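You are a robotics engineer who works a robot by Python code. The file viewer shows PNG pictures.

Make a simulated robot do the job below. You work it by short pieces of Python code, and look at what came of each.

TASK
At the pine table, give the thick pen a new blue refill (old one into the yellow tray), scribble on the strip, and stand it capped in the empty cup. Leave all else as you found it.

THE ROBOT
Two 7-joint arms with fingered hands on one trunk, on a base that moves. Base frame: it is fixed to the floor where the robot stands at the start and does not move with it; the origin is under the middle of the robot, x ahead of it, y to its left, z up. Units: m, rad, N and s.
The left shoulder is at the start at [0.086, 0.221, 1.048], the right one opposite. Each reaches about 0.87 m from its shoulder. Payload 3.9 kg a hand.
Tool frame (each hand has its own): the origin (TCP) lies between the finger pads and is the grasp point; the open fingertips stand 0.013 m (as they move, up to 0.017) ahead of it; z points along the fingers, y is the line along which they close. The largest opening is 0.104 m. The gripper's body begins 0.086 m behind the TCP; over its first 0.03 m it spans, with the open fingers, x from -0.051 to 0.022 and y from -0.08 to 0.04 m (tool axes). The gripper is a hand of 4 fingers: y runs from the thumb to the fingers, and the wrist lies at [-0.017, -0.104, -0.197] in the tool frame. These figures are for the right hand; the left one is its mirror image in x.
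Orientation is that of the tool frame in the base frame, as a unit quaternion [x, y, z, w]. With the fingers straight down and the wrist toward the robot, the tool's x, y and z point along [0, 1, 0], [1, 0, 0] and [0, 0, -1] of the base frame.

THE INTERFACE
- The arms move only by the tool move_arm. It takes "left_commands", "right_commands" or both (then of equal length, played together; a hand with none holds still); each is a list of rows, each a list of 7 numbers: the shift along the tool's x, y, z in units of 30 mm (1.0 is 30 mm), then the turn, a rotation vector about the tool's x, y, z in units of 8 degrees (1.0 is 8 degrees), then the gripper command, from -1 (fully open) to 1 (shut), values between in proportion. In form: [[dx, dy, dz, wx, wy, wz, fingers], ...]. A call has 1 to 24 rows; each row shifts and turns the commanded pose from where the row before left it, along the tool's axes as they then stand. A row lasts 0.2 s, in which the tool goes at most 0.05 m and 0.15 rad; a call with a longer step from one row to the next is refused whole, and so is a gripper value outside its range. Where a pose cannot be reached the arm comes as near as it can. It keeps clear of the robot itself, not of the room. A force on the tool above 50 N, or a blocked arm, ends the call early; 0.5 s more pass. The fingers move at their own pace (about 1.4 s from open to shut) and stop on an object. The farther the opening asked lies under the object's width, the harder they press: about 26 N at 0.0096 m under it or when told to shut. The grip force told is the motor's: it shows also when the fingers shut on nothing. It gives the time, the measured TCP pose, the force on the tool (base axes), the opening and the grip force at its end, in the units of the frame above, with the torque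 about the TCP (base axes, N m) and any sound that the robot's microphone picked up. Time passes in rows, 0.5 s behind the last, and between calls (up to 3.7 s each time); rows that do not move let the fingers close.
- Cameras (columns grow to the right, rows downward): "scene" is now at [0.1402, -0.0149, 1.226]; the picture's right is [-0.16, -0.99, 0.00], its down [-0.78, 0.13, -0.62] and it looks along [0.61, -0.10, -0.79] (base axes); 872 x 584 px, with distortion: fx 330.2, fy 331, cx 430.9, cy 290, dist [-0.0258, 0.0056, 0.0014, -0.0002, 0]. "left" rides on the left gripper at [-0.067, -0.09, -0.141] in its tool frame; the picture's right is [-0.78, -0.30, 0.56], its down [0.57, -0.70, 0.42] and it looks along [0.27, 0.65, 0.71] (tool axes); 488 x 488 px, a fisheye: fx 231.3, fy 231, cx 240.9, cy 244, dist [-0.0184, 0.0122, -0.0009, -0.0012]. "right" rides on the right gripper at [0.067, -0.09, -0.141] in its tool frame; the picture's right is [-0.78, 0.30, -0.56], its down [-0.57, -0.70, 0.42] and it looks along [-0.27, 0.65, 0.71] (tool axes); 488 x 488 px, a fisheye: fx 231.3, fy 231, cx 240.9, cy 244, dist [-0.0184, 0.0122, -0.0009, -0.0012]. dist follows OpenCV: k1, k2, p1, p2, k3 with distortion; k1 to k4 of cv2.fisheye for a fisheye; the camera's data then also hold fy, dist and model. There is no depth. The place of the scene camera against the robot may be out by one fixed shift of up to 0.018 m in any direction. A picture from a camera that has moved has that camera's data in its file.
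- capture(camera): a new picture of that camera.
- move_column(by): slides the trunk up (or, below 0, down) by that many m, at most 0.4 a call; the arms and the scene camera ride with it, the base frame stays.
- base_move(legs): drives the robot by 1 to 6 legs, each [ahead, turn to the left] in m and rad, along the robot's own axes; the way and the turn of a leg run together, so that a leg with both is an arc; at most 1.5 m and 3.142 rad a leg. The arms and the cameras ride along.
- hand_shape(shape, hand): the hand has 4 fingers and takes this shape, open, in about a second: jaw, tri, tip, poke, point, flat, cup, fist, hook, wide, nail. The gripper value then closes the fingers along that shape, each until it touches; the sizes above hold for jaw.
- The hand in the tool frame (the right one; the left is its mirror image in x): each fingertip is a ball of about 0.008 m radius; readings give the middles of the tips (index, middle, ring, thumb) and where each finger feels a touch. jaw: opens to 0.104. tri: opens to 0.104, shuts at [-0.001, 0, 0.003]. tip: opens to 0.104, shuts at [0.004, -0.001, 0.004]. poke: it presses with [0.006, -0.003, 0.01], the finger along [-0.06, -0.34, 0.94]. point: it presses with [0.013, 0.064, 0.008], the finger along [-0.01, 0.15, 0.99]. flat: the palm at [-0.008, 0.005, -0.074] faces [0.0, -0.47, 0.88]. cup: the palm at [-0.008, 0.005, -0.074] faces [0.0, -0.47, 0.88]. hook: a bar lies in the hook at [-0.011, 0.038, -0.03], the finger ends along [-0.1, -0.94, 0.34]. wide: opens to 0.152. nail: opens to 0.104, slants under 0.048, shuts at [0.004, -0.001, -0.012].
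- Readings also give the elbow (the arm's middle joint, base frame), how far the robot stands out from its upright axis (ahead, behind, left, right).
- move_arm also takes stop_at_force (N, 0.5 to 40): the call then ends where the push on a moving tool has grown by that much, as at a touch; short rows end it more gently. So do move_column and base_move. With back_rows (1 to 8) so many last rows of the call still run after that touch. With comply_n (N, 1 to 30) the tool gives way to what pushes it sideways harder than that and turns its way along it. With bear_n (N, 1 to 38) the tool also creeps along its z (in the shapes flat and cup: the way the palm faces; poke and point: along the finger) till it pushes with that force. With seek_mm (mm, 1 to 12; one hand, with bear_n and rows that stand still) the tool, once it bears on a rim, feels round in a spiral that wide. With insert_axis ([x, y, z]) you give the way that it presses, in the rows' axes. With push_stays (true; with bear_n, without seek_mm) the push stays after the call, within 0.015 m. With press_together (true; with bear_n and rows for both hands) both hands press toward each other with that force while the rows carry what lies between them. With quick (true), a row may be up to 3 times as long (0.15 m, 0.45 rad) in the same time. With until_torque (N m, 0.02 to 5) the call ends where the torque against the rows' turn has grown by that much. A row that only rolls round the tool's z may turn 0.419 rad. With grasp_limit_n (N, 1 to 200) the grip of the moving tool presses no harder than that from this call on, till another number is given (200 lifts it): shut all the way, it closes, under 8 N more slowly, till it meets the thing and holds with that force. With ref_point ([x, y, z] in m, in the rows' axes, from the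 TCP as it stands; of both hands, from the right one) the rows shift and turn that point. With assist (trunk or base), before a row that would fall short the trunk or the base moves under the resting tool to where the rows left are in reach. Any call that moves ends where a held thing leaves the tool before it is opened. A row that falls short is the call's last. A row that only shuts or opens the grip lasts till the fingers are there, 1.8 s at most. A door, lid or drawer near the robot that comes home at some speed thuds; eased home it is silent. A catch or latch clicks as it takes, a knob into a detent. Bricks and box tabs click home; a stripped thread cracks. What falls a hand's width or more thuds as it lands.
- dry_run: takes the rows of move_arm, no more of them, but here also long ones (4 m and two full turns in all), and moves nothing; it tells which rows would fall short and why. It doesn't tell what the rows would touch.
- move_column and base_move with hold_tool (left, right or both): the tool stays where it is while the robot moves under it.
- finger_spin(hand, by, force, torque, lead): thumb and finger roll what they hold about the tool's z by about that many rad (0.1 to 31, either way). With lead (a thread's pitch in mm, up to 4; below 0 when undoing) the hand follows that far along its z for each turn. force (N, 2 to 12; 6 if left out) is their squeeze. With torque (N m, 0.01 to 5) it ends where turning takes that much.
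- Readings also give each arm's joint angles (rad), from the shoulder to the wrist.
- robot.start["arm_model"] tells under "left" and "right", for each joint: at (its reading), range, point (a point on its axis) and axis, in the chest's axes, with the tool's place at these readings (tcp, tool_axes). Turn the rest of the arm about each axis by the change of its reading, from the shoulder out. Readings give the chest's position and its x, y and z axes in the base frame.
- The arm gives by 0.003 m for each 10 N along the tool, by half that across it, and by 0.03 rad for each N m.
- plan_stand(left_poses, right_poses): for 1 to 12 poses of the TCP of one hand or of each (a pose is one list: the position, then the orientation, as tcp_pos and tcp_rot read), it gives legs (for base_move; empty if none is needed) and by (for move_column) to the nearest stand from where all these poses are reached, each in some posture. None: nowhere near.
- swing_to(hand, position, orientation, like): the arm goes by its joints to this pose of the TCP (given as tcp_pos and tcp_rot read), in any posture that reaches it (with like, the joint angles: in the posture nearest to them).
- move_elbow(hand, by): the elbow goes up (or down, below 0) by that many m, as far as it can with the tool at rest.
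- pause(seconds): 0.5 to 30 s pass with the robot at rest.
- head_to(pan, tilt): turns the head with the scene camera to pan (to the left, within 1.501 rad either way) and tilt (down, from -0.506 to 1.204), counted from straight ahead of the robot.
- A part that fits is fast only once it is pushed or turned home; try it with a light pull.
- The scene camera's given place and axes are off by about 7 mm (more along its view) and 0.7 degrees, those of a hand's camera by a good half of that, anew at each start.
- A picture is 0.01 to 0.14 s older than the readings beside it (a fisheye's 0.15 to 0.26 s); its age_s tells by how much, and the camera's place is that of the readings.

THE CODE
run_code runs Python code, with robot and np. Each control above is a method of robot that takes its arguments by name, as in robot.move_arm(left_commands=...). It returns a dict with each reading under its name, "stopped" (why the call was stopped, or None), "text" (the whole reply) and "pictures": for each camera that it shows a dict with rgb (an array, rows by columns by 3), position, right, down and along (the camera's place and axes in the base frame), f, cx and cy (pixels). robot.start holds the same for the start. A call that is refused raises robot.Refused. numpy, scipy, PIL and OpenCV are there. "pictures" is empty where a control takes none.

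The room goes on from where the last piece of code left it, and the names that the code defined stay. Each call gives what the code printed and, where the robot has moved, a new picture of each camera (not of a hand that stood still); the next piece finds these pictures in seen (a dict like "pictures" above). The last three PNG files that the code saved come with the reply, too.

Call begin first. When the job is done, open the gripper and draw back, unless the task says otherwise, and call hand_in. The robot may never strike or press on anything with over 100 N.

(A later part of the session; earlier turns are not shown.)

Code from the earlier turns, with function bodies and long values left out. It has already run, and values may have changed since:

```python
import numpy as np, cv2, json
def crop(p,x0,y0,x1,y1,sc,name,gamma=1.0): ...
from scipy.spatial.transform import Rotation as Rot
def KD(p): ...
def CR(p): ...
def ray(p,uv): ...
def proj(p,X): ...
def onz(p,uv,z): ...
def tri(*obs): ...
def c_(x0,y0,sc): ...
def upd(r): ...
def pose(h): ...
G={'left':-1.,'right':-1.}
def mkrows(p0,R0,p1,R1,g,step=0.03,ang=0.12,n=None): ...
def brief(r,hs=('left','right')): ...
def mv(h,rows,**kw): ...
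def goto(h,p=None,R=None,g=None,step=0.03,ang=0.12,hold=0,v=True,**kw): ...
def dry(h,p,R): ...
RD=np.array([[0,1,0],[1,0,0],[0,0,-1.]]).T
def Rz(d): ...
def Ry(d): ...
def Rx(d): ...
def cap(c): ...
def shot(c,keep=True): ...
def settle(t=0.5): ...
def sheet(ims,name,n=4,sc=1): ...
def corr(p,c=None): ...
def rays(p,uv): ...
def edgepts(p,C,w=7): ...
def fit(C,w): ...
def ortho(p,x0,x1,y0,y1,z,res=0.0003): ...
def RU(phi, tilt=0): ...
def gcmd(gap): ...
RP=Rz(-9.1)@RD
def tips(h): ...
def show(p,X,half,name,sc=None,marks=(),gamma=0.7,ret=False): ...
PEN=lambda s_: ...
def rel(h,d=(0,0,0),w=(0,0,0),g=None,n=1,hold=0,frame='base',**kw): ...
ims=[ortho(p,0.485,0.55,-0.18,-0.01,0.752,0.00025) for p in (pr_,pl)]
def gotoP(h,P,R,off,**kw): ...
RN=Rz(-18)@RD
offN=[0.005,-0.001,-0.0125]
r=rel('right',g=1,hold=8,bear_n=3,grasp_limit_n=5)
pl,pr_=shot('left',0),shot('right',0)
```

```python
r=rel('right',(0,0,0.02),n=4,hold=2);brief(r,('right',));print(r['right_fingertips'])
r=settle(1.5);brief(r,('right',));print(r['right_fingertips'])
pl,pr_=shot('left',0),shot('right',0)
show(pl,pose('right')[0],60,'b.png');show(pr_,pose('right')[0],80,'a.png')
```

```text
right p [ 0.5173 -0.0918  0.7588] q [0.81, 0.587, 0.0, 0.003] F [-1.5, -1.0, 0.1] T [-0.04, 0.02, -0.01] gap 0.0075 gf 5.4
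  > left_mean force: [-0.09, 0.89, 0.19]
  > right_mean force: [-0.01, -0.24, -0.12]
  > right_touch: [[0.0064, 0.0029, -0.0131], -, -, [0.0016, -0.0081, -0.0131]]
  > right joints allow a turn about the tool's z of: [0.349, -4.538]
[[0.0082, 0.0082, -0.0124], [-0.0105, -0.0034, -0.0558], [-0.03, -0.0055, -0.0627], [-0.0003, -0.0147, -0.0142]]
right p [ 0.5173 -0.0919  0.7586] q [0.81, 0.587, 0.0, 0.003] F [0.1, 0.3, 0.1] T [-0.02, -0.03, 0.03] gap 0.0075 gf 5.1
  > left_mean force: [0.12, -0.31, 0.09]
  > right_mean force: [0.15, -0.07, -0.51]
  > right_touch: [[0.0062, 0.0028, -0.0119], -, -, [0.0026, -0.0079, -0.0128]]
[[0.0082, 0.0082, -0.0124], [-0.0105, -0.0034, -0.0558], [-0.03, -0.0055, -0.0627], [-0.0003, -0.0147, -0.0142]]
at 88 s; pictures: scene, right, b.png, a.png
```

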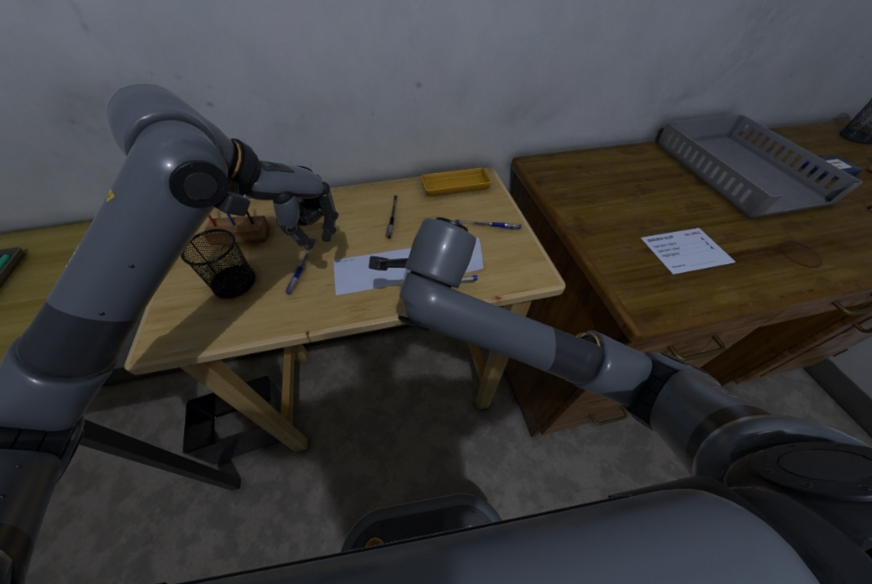

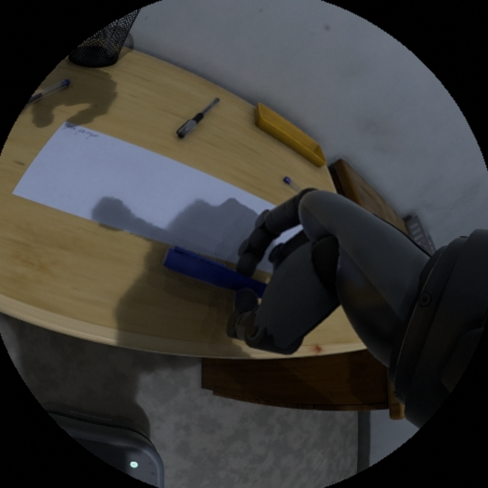

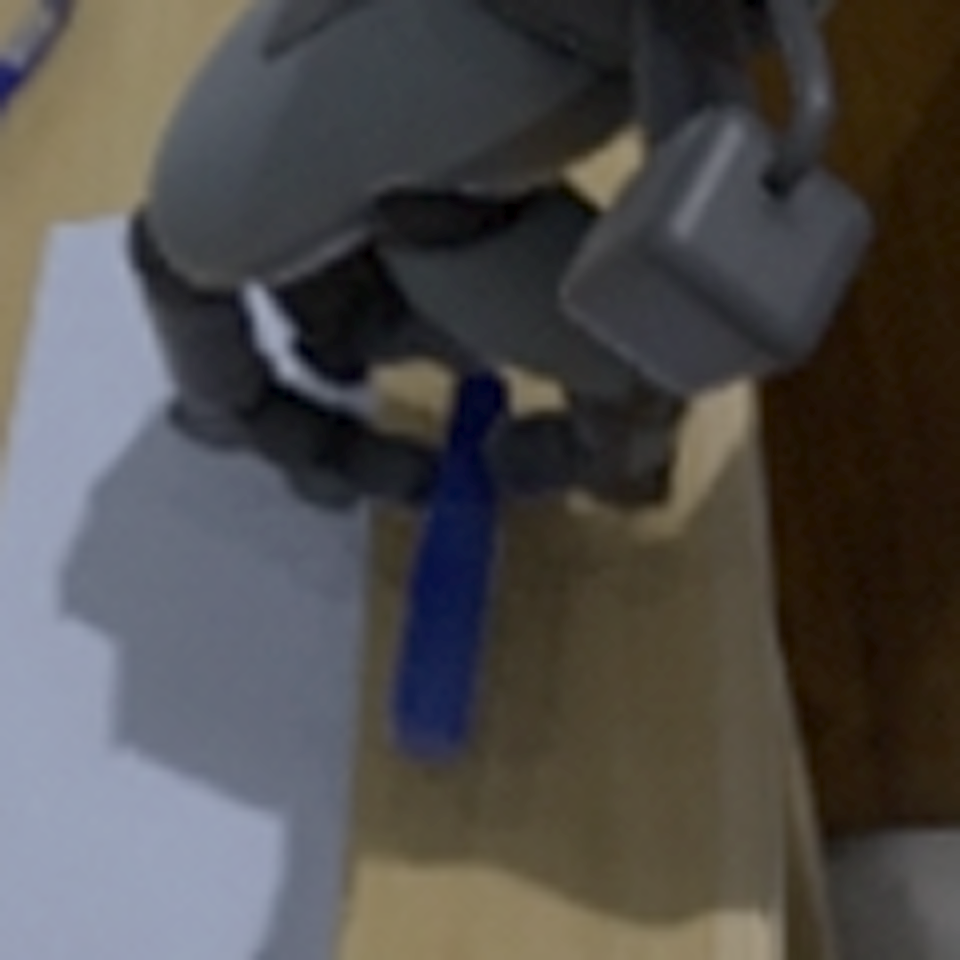

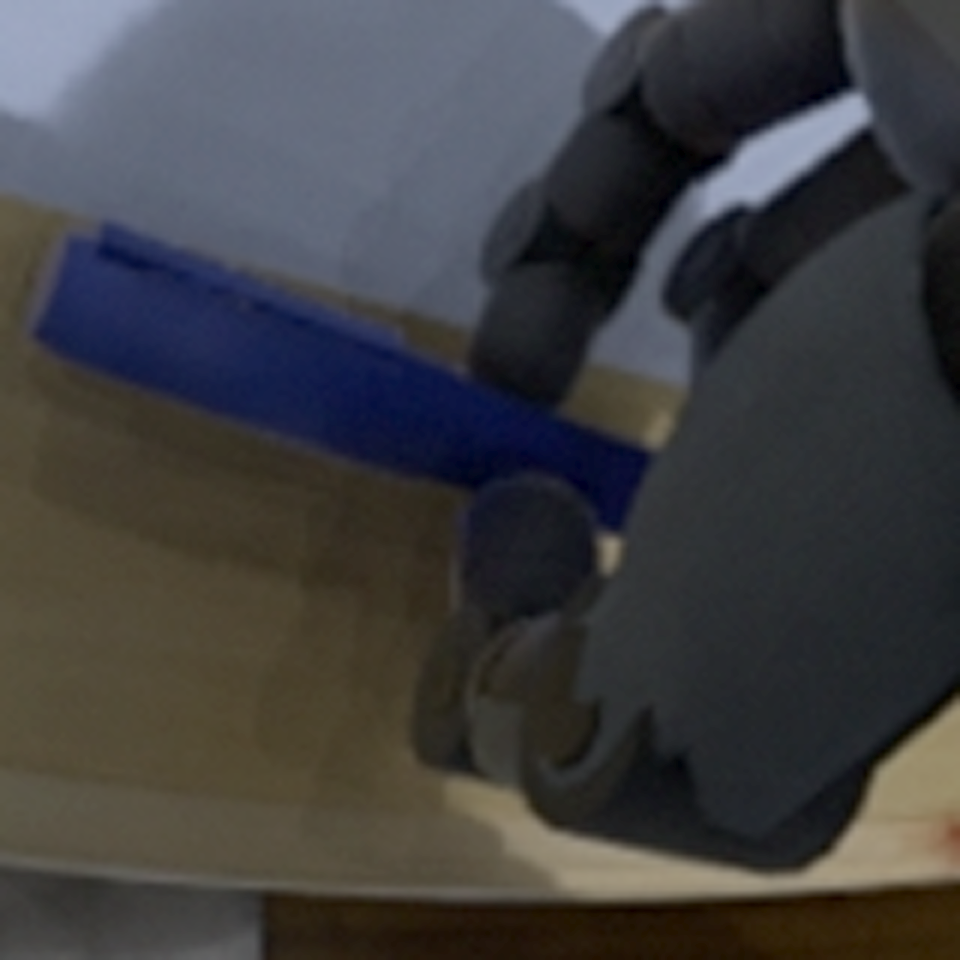

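```python
r=rel('right',hold=2,grasp_limit_n=7)
r=goto('right',[0.56,-0.07,0.84],RN,step=0.012)
r=goto('right',[0.56,-0.03,0.85],RU(60),step=0.012,ang=0.06,hold=2);print(r['right_fingertips'],r['right_joint angles'],r['right_elbow'])
r=settle()
pl,pr_,ps=shot('left',0),shot('right',0),shot('scene',0)
X=pose('right')[0]
show(pl,X,100,'a.png');show(pr_,X,110,'b.png');show(ps,X,60,'c.png')
```

```text
right p [ 0.5603 -0.0704  0.8397] q [0.808, 0.589, 0.001, 0.001] F [0.9, 0.1, -0.2] T [0.01, 0.01, -0.03] gap 0.0057 gf 7.5
  > right_touch: [[0.0058, 0.0034, -0.012], -, -, [0.0022, -0.0076, -0.0134]]
  > right joints allow a turn about the tool's z of: [0.175, -4.363]
   err mm [ 0.3 -0.4 -0.3] deg 0.24
right p [ 0.5598 -0.031   0.8517] q [0.611, 0.351, 0.614, -0.356] F [-0.2, 0.4, -0.8] T [0.0, 0.02, 0.0] gap 0.0055 gf 6.9
  > left_mean force: [0.13, 0.16, 0.2]
  > right_mean force: [0.25, -0.2, -0.13]
  > right_touch: [[0.0073, 0.0047, -0.0119], -, -, [0.002, -0.0084, -0.0131]]
  > right joints allow a turn about the tool's z of: [1.745, -5.76]
   err mm [-0.2 -1.   1.7] deg 0.47
[[0.008, 0.0093, -0.0102], [-0.0113, -0.0027, -0.0583], [-0.0296, -0.0051, -0.0653], [-0.0014, -0.0138, -0.0136]] [-0.164, 0.106, -0.49, 2.054, -0.185, -0.295, 1.777] [0.0452, -0.2392, 0.7547]
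at 97 s; pictures: scene, right, a.png, b.png, c.png
```

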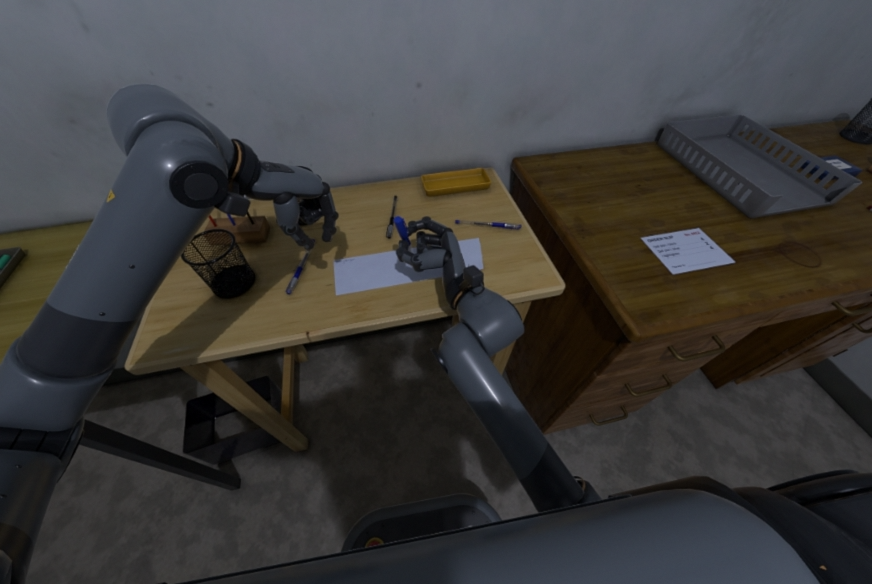

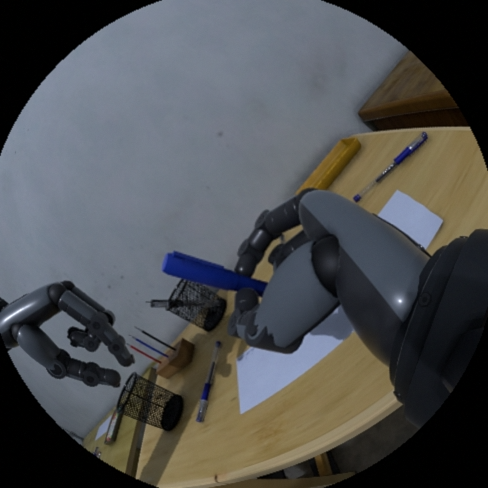

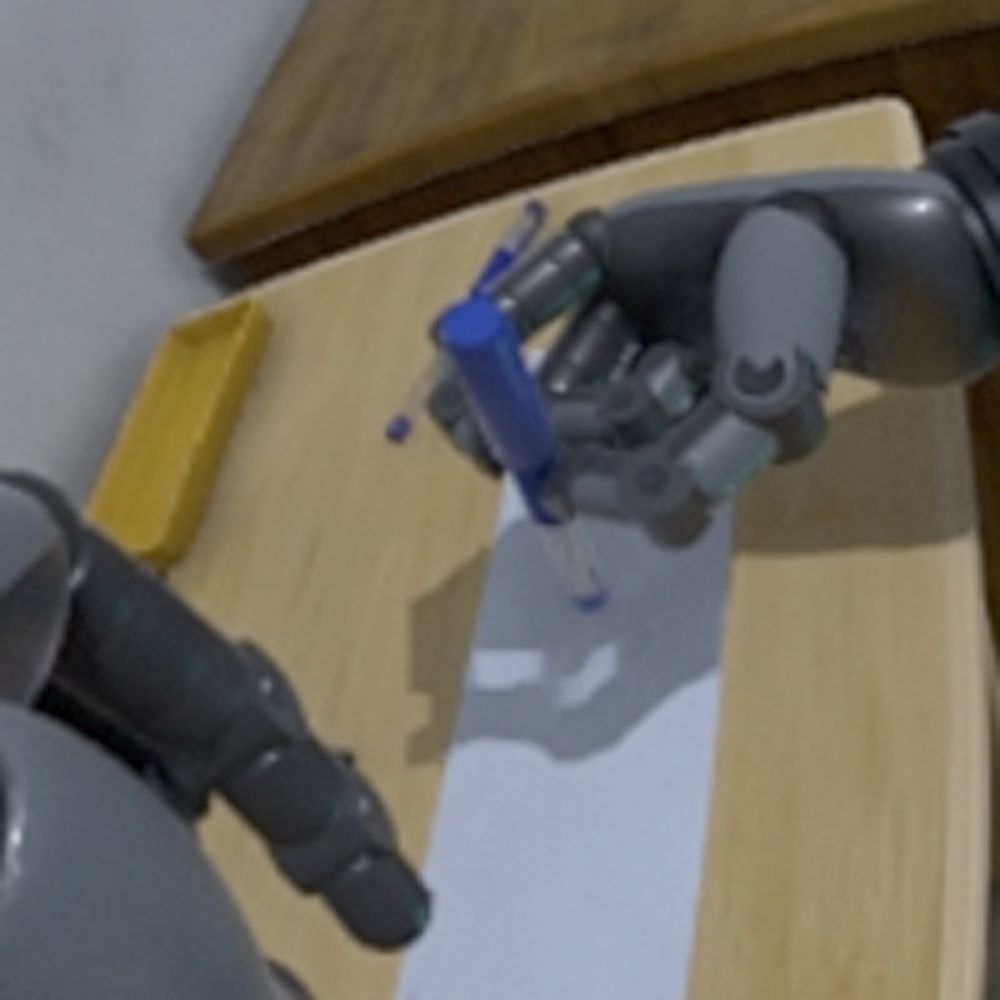

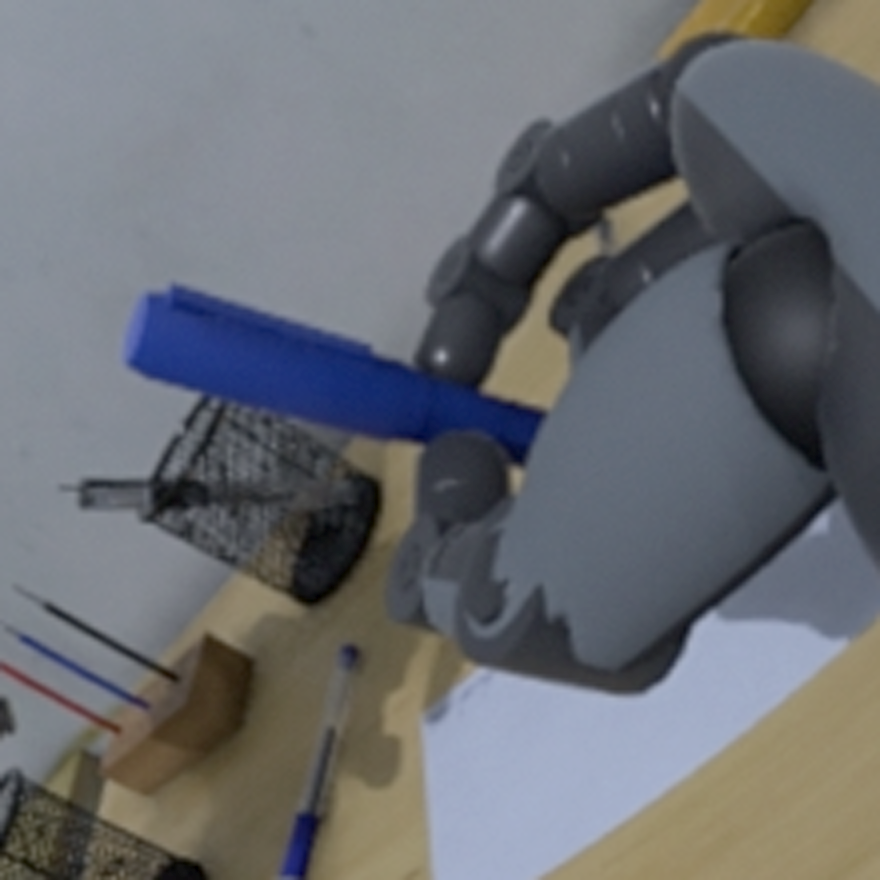

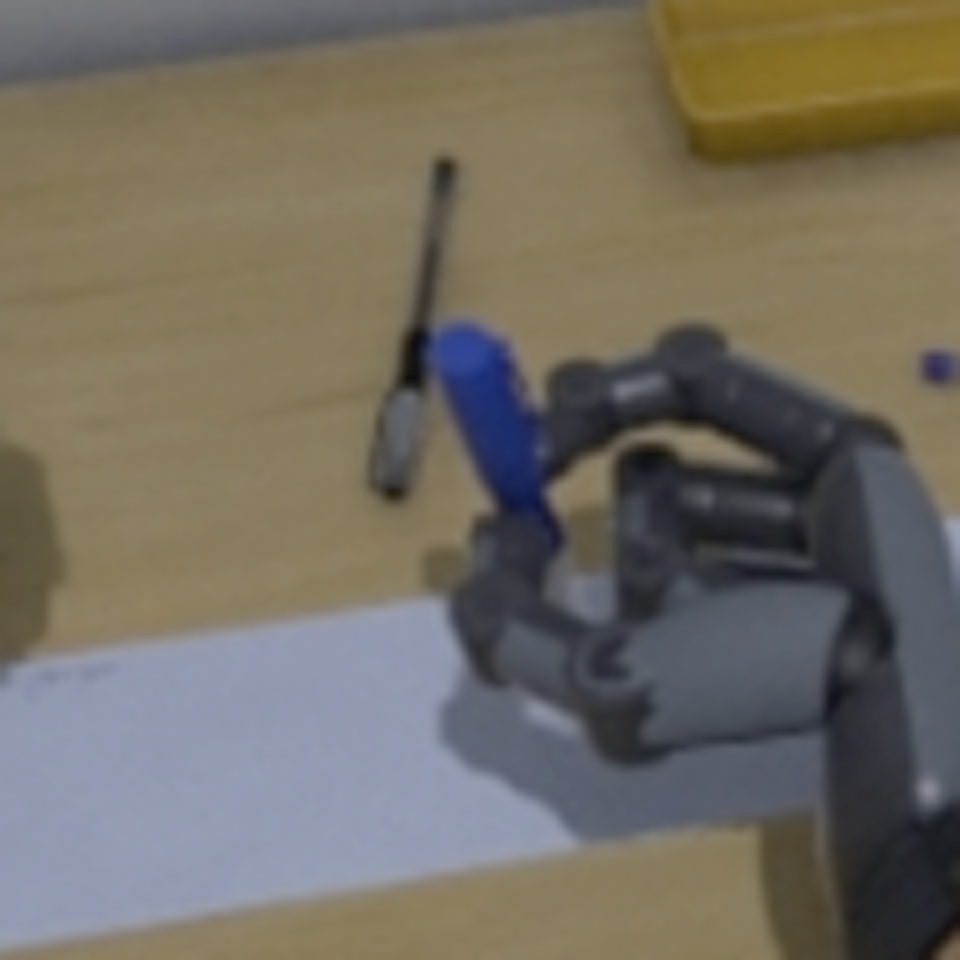

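```python
fl=show(pl,X,100,None);fr=show(pr_,X,110,None);fs=show(ps,X,60,None)
top,e=tri((corr(pl),fl(472,322)),(corr(pr_),fr(138,332)));print(top,e*1000)
print(tri((corr(pl),fl(472,322)),(corr(pr_),fr(138,332)),(corr(ps),fs(462,350))))
def plane(p,u1,u2):
    o,d1=ray(corr(p),u1);_,d2=ray(corr(p),u2);n=np.cross(d1,d2);return o,n/np.linalg.norm(n)
def line(*pl_):
    N=np.array([n for o,n in pl_]);b=np.array([n@o for o,n in pl_]);d=np.linalg.svd(N)[2][-1];d*=np.sign(d[2])
    x=np.linalg.lstsq(np.vstack([N,d]),np.r_[b,d@X],rcond=None)[0];return x,d
x_,d_=line(plane(pl,fl(472,322),fl(590,598)),plane(pr_,fr(138,332),fr(530,436)));print(x_,d_)
p,R=pose('right');print('in tool',R.T@(x_-p),R.T@d_,R.T@(top-p))
```

```text
[ 0.5348 -0.0292  0.9107] [1.4023 1.4023]
(array([ 0.5345, -0.0289,  0.9105]), array([0.001 , 0.0018, 0.0008]))
[ 0.5532 -0.0413  0.8517] [-0.2891  0.1752  0.9411]
in tool [ 0.     -0.0004 -0.0124] [ 0.9401 -0.3406  0.0127] [ 0.0589 -0.0226 -0.0107]
at 97 s; pictures: none, as the robot has not moved
```

```python
def RzT(d): return Rot.from_euler('z',d,degrees=True).as_matrix()
r=gotoP('right',[0.56,-0.03,0.85],RU(50)@RzT(20),[0,-0.0004,-0.0124],step=0.01,ang=0.05,hold=2)
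r=upd(robot.hand_shape(shape='tri',hand='left'));G['left']=-1
r=goto('left',[0.55,0.06,0.97],Rz(-30)@RD,g=gcmd(0.015),hold=4,v=False);r=settle();print(r['left_fingertips'],r['left_finger_gap'])
r=goto('left',[0.56,-0.03,0.95],Rz(-30)@RD,g=gcmd(0.034),hold=3);r=settle();print(r['left_fingertips'],r['left_finger_gap'])
def three(X,hl=70,hr=90,hs=45,marks=(),gamma=0.65):
    global pl,pr_,ps,fl,fr,fs
    pl,pr_,ps=shot('left',0),shot('right',0),shot('scene',0)
    fl=show(pl,X,hl,'a.png',marks=marks,gamma=gamma);fr=show(pr_,X,hr,'b.png',marks=marks,gamma=gamma);fs=show(ps,X,hs,'c.png',marks=marks,gamma=gamma)
three([0.56,-0.03,0.91],marks=tips('left'))
```

```text
right p [ 0.5677 -0.0205  0.8488] q [0.684, 0.184, 0.578, -0.405] F [-0.2, 0.2, -0.5] T [0.04, -0.01, 0.01] gap 0.0062 gf 7.2
  > left_mean force: [-0.05, 0.02, -0.22]
  > right_mean force: [-0.1, 0.08, -0.21]
  > right_touch: [[0.0064, 0.0032, -0.0124], -, -, [0.0019, -0.0084, -0.0131]]
  > right joints allow a turn about the tool's z of: [0.349, -0.349]
   err mm [-0.5585  0.2427 -1.0632] deg 0.22
[[-0.0081, 0.0155, 0.0037], [0.011, 0.0146, 0.0038], [0.0293, -0.0068, -0.0538], [-0.0002, -0.0154, 0.0029]] 0.0137
left p [ 0.5608 -0.0304  0.9512] q [0.866, 0.5, 0.003, 0.001] F [0.7, -0.3, -0.5] T [-0.04, 0.02, 0.01] gap 0.0321 gf 0.0
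  > left_mean force: [0.41, -0.4, -0.04]
  > right_mean force: [0.1, 0.06, -0.09]
  > right_touch: [[0.0066, 0.003, -0.0121], -, -, [0.0019, -0.0083, -0.0134]]
  > left joints allow a turn about the tool's z of: [2.269, -2.443]
   err mm [ 0.8 -0.4  1.2] deg 0.36
[[-0.0086, 0.0243, 0.0043], [0.0108, 0.0249, 0.0037], [0.0293, -0.0068, -0.0538], [-0.0004, -0.0262, 0.0035]] 0.0321
at 105 s; pictures: scene, right, left, a.png, b.png, c.png
```

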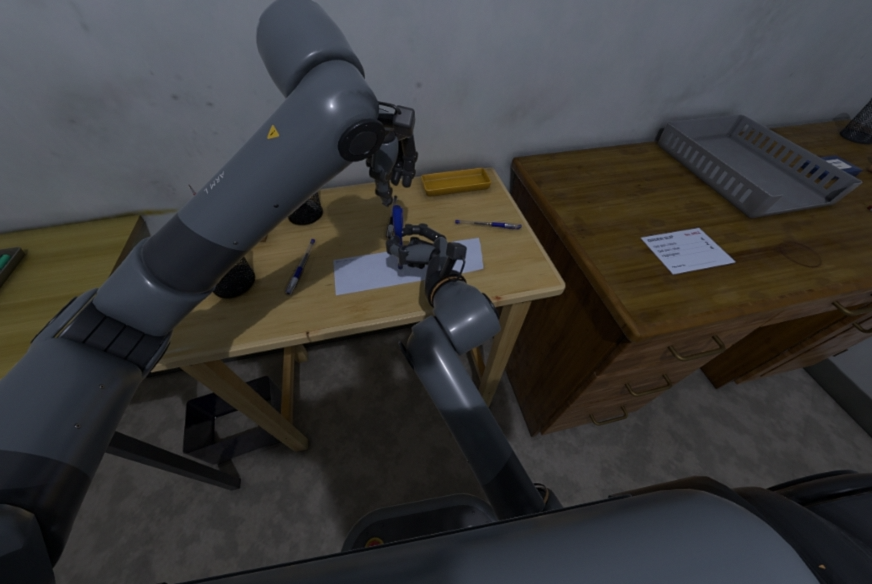

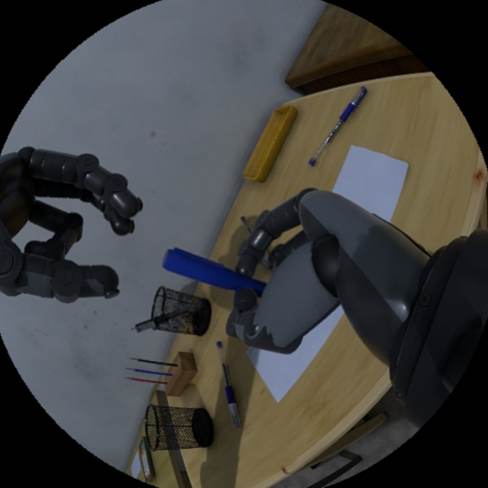

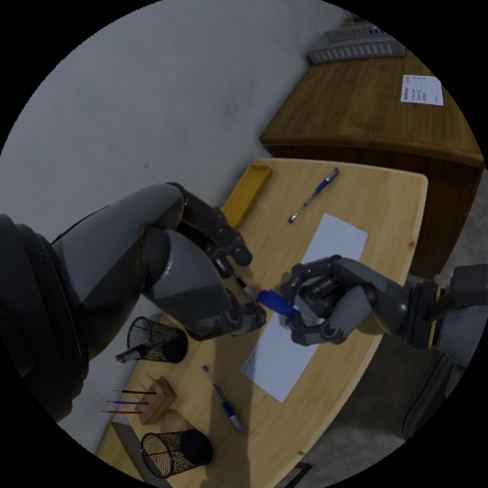

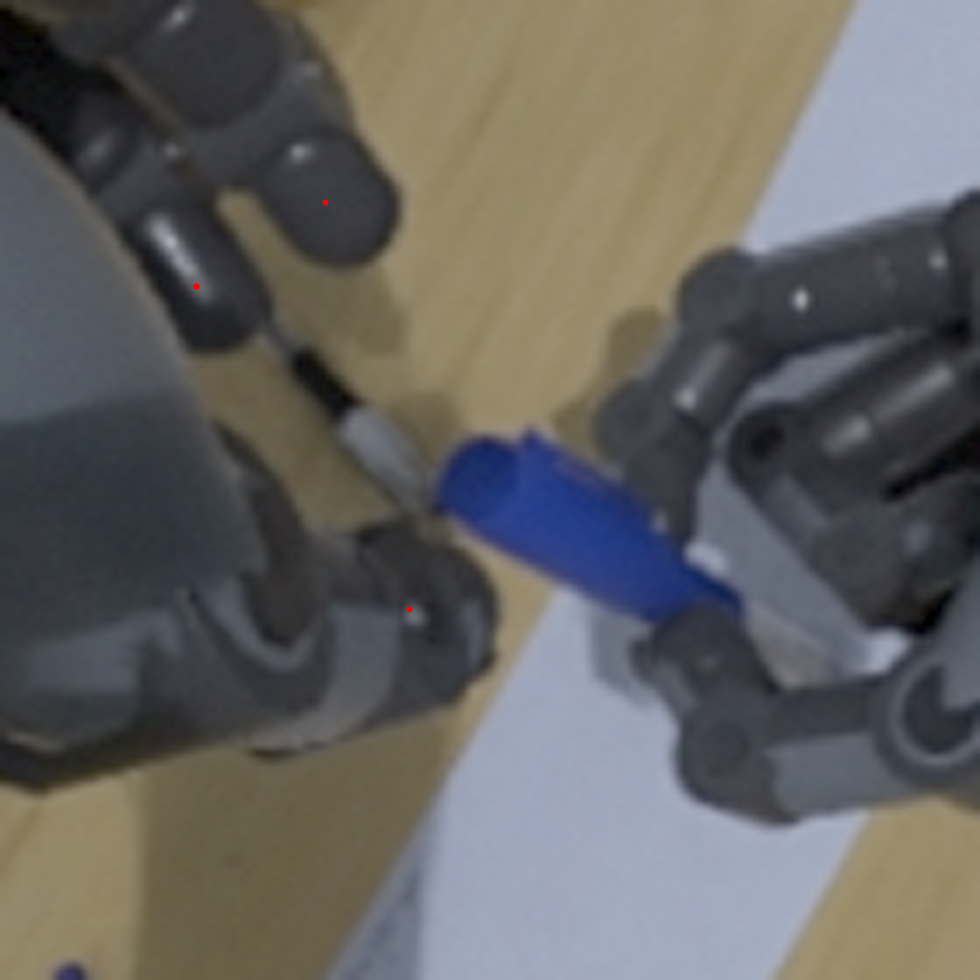

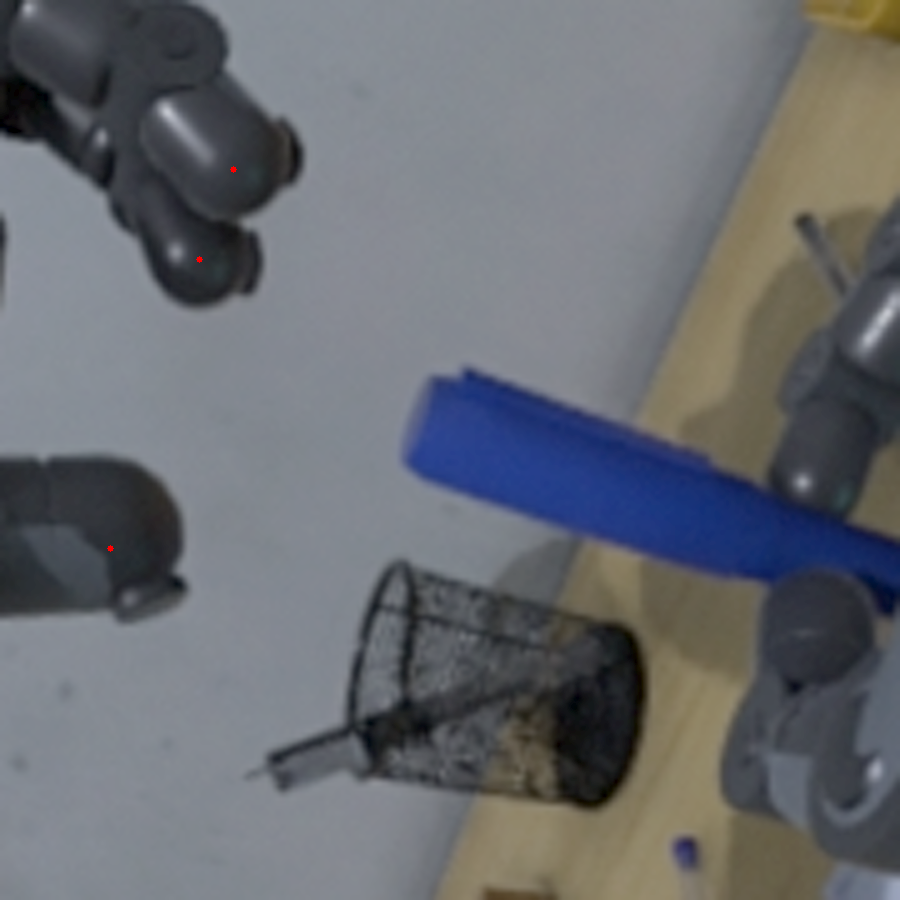

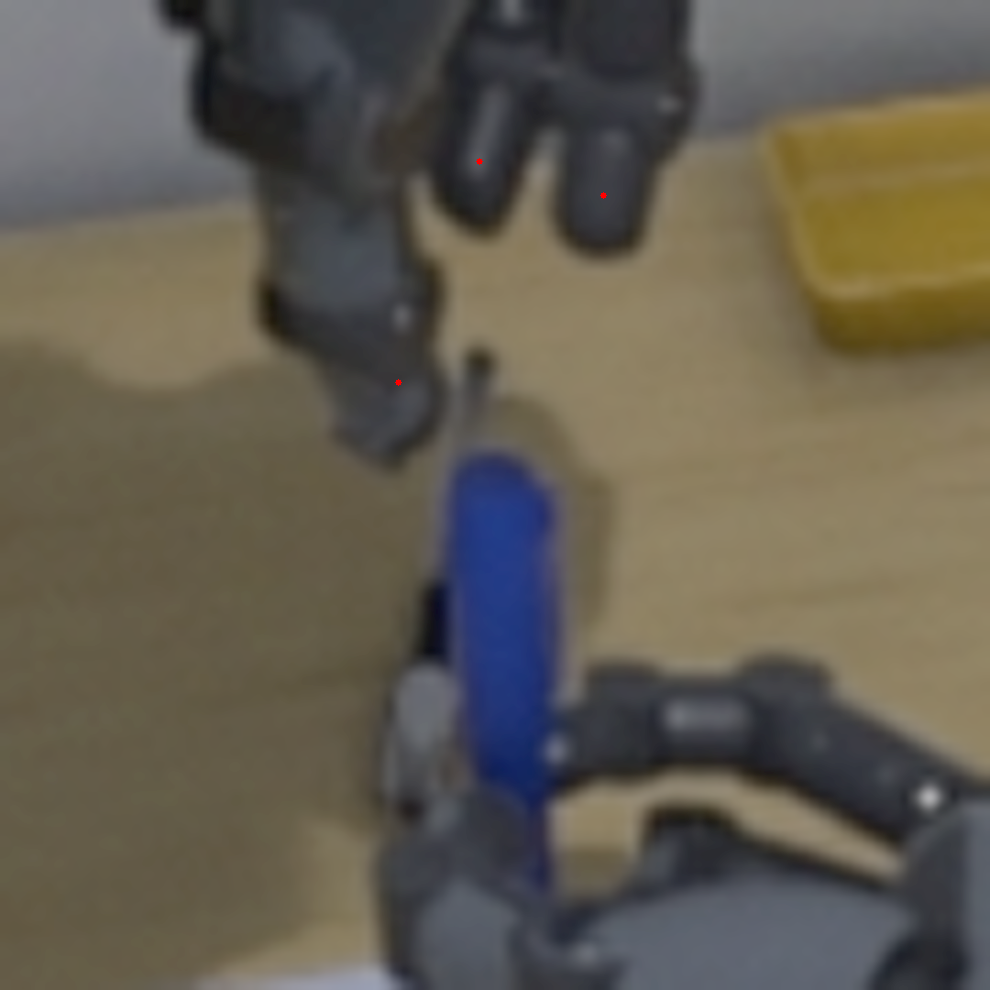

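```python
top,e=tri((corr(pl),fl(478,478)),(corr(pr_),fr(420,420)));print(top,e*1000)
print(tri((corr(pl),fl(478,478)),(corr(pr_),fr(420,420)),(corr(ps),fs(492,488))))
X=top
print(line(plane(pl,fl(478,478),fl(665,583)),plane(pr_,fr(420,420),fr(760,528))))
print(line(plane(pl,fl(478,478),fl(665,583)),plane(pr_,fr(420,420),fr(760,528)),plane(ps,fs(492,488),fs(510,760))))
p,R=pose('right');print(p+R@np.array([0.004,-0.002,-0.0125]))
print('clip',tri((corr(pl),fl(528,436)),(corr(pr_),fr(466,374)))[0]-top)
```

```text
[ 0.5609 -0.0316  0.9149] [0.7581 0.7581]
(array([ 0.5609, -0.0308,  0.9136]), array([0.0003, 0.002 , 0.0023]))
(array([ 0.5646, -0.0307,  0.9148]), array([ 0.0111, -0.0205,  0.9997]))
(array([ 0.5659, -0.0303,  0.9149]), array([ 0.0036, -0.0232,  0.9997]))
[ 0.5593 -0.0298  0.8534]
clip [-0.0011 -0.0079 -0.0031]
at 105 s; pictures: none, as the robot has not moved
```

```python
RL=Rz(-12)@RD
offT=[0.001,0.0015,0.0035]
r=gotoP('left',[0.5608,-0.0308,0.935],RL,offT,hold=2,step=0.01,v=False)
r=gotoP('left',[0.5606,-0.0306,0.897],RL,offT,hold=2,step=0.006,stop_at_force=3)
r=rel('left',g=gcmd(0.017),hold=2);brief(r);print(r['left_fingertips'])
three([0.56,-0.03,0.90],50,70,35)
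```

```text
left p [ 0.5603 -0.0307  0.9006] q [0.778, 0.628, 0.001, 0.0] F [-0.4, 0.2, -0.6] T [0.0, -0.02, -0.02] gap 0.0321 gf 0.0
  > left_mean force: [0.16, -0.13, 0.17]
  > right_mean force: [-0.05, 0.08, -0.02]
  > right_touch: [[0.0057, 0.0034, -0.0122], -, -, [0.0017, -0.0078, -0.0136]]
  > left joints allow a turn about the tool's z of: [2.793, -2.269]
   err mm [1.3751 0.5663 0.1   ] deg 0.21
left p [ 0.5604 -0.0307  0.9005] q [0.778, 0.628, 0.001, 0.0] F [-1.2, 0.1, 0.9] T [0.0, 0.01, -0.04] gap 0.0146 gf 0.2
right p [ 0.5677 -0.0205  0.8489] q [0.684, 0.184, 0.578, -0.406] F [0.0, 1.3, -0.2] T [-0.02, -0.03, -0.01] gap 0.0065 gf 6.9
  > left_mean force: [-0.18, 0.01, -0.01]
  > right_mean force: [0.04, 0.05, -0.24]
  > right_touch: [[0.0057, 0.0033, -0.0117], -, -, [0.0022, -0.008, -0.0127]]
  > left joints allow a turn about the tool's z of: [2.793, -2.269]
[[-0.0084, 0.0164, 0.0048], [0.011, 0.0173, 0.0044], [0.0293, -0.0068, -0.0538], [0.0001, -0.0169, 0.0036]]
at 109 s; pictures: scene, left, a.png, b.png, c.png
```

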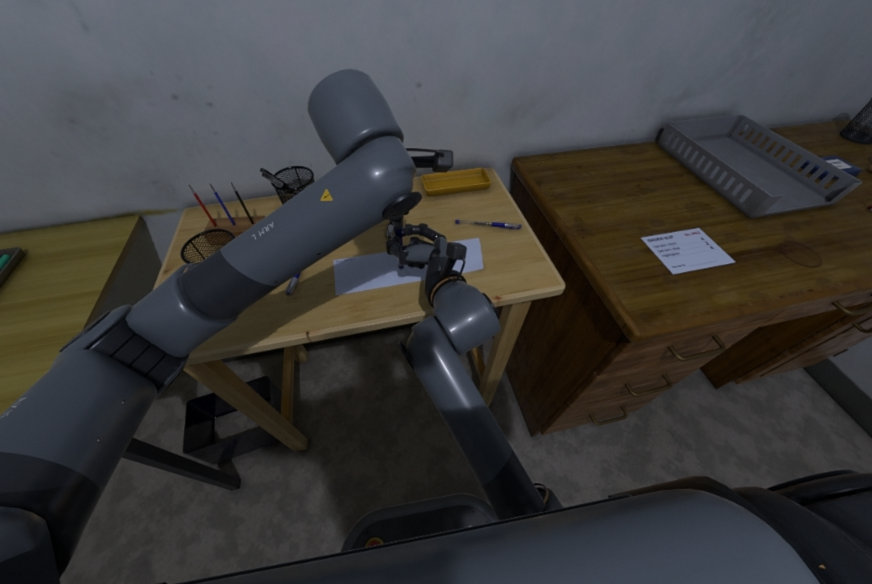

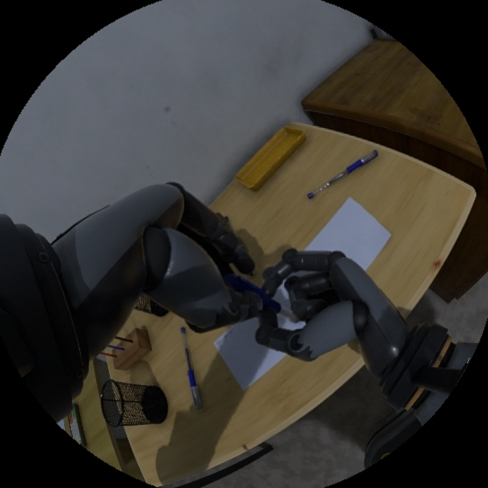

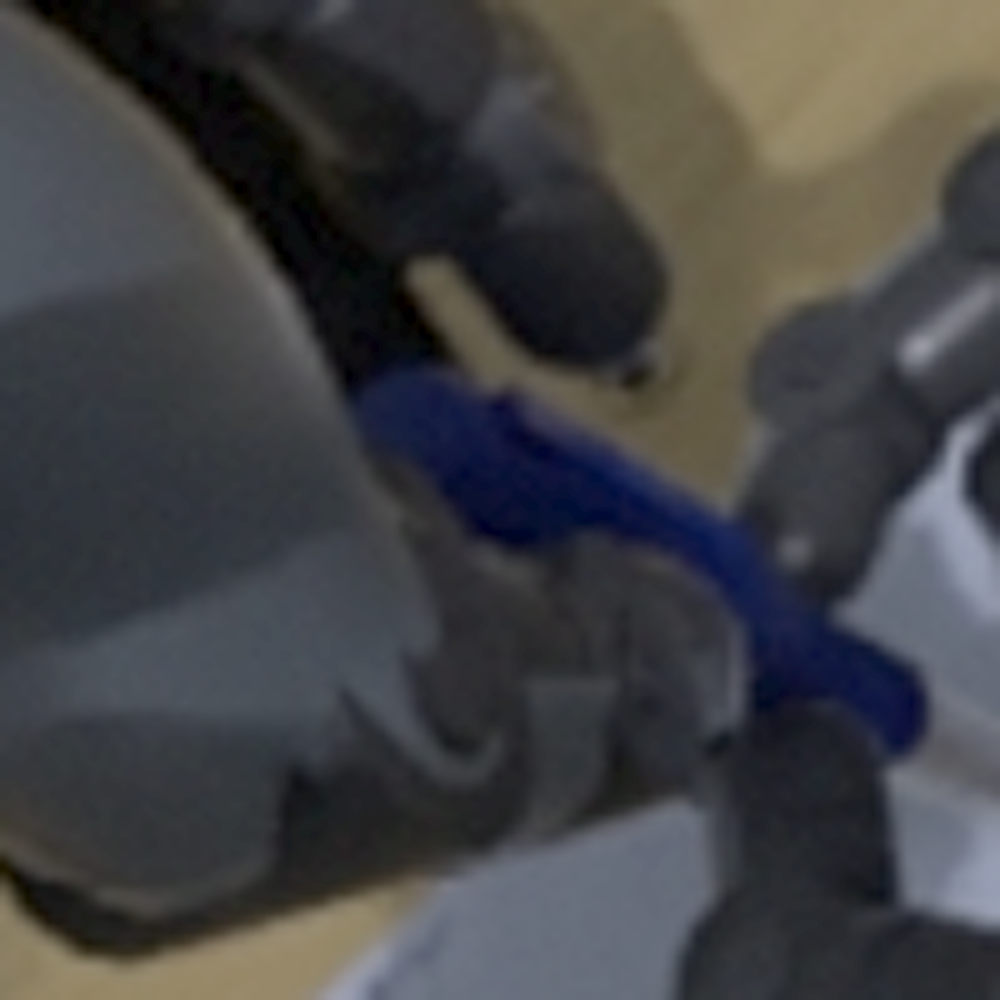

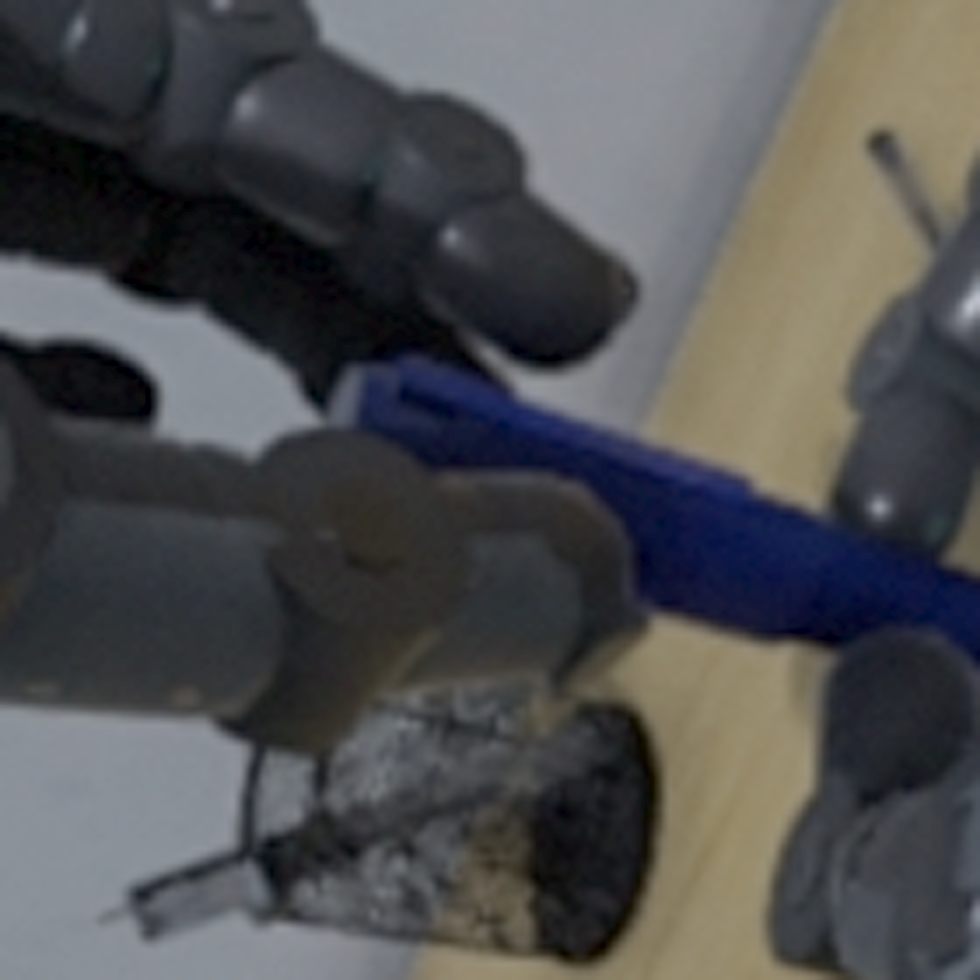

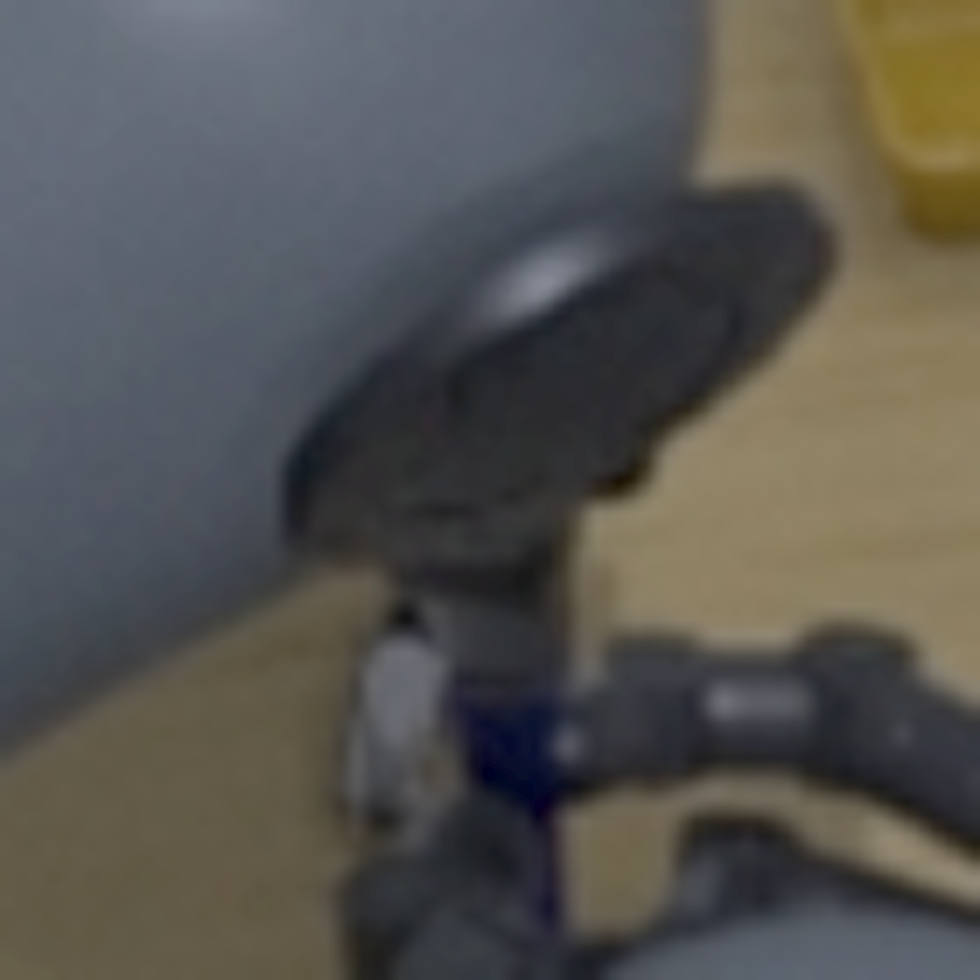

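```python
r=rel('left',(0,-0.0012,0),frame='tool',hold=1)
r=rel('left',g=1,hold=6,grasp_limit_n=7);brief(r);print(r['left_fingertips'])
three([0.56,-0.03,0.90],50,70,35)
```

```text
left p [ 0.5574 -0.0308  0.9   ] q [0.778, 0.628, 0.001, 0.0] F [0.5, 0.6, -0.2] T [-0.01, 0.0, -0.03] gap 0.0067 gf 6.4
right p [ 0.5677 -0.0205  0.8492] q [0.684, 0.184, 0.578, -0.406] F [-0.1, -0.5, 1.8] T [0.02, -0.02, 0.04] gap 0.0058 gf 7.0
  > left_mean force: [0.06, 0.06, -0.05]
  > left_touch: [[-0.0035, 0.0049, 0.0041], [0.0093, 0.0061, 0.0039], -, [0.0018, -0.0053, 0.0032]]
  > right_mean force: [-0.18, 0.18, 0.12]
  > right_touch: [[0.006, 0.0031, -0.0118], -, -, [0.0013, -0.0085, -0.0128]]
  > left joints allow a turn about the tool's z of: [2.967, -2.269]
[[-0.0069, 0.0091, 0.0044], [0.0117, 0.0122, 0.0041], [0.0302, -0.0049, -0.0639], [-0.0001, -0.011, 0.0015]]
at 112 s; pictures: scene, left, a.png, b.png, c.png
```

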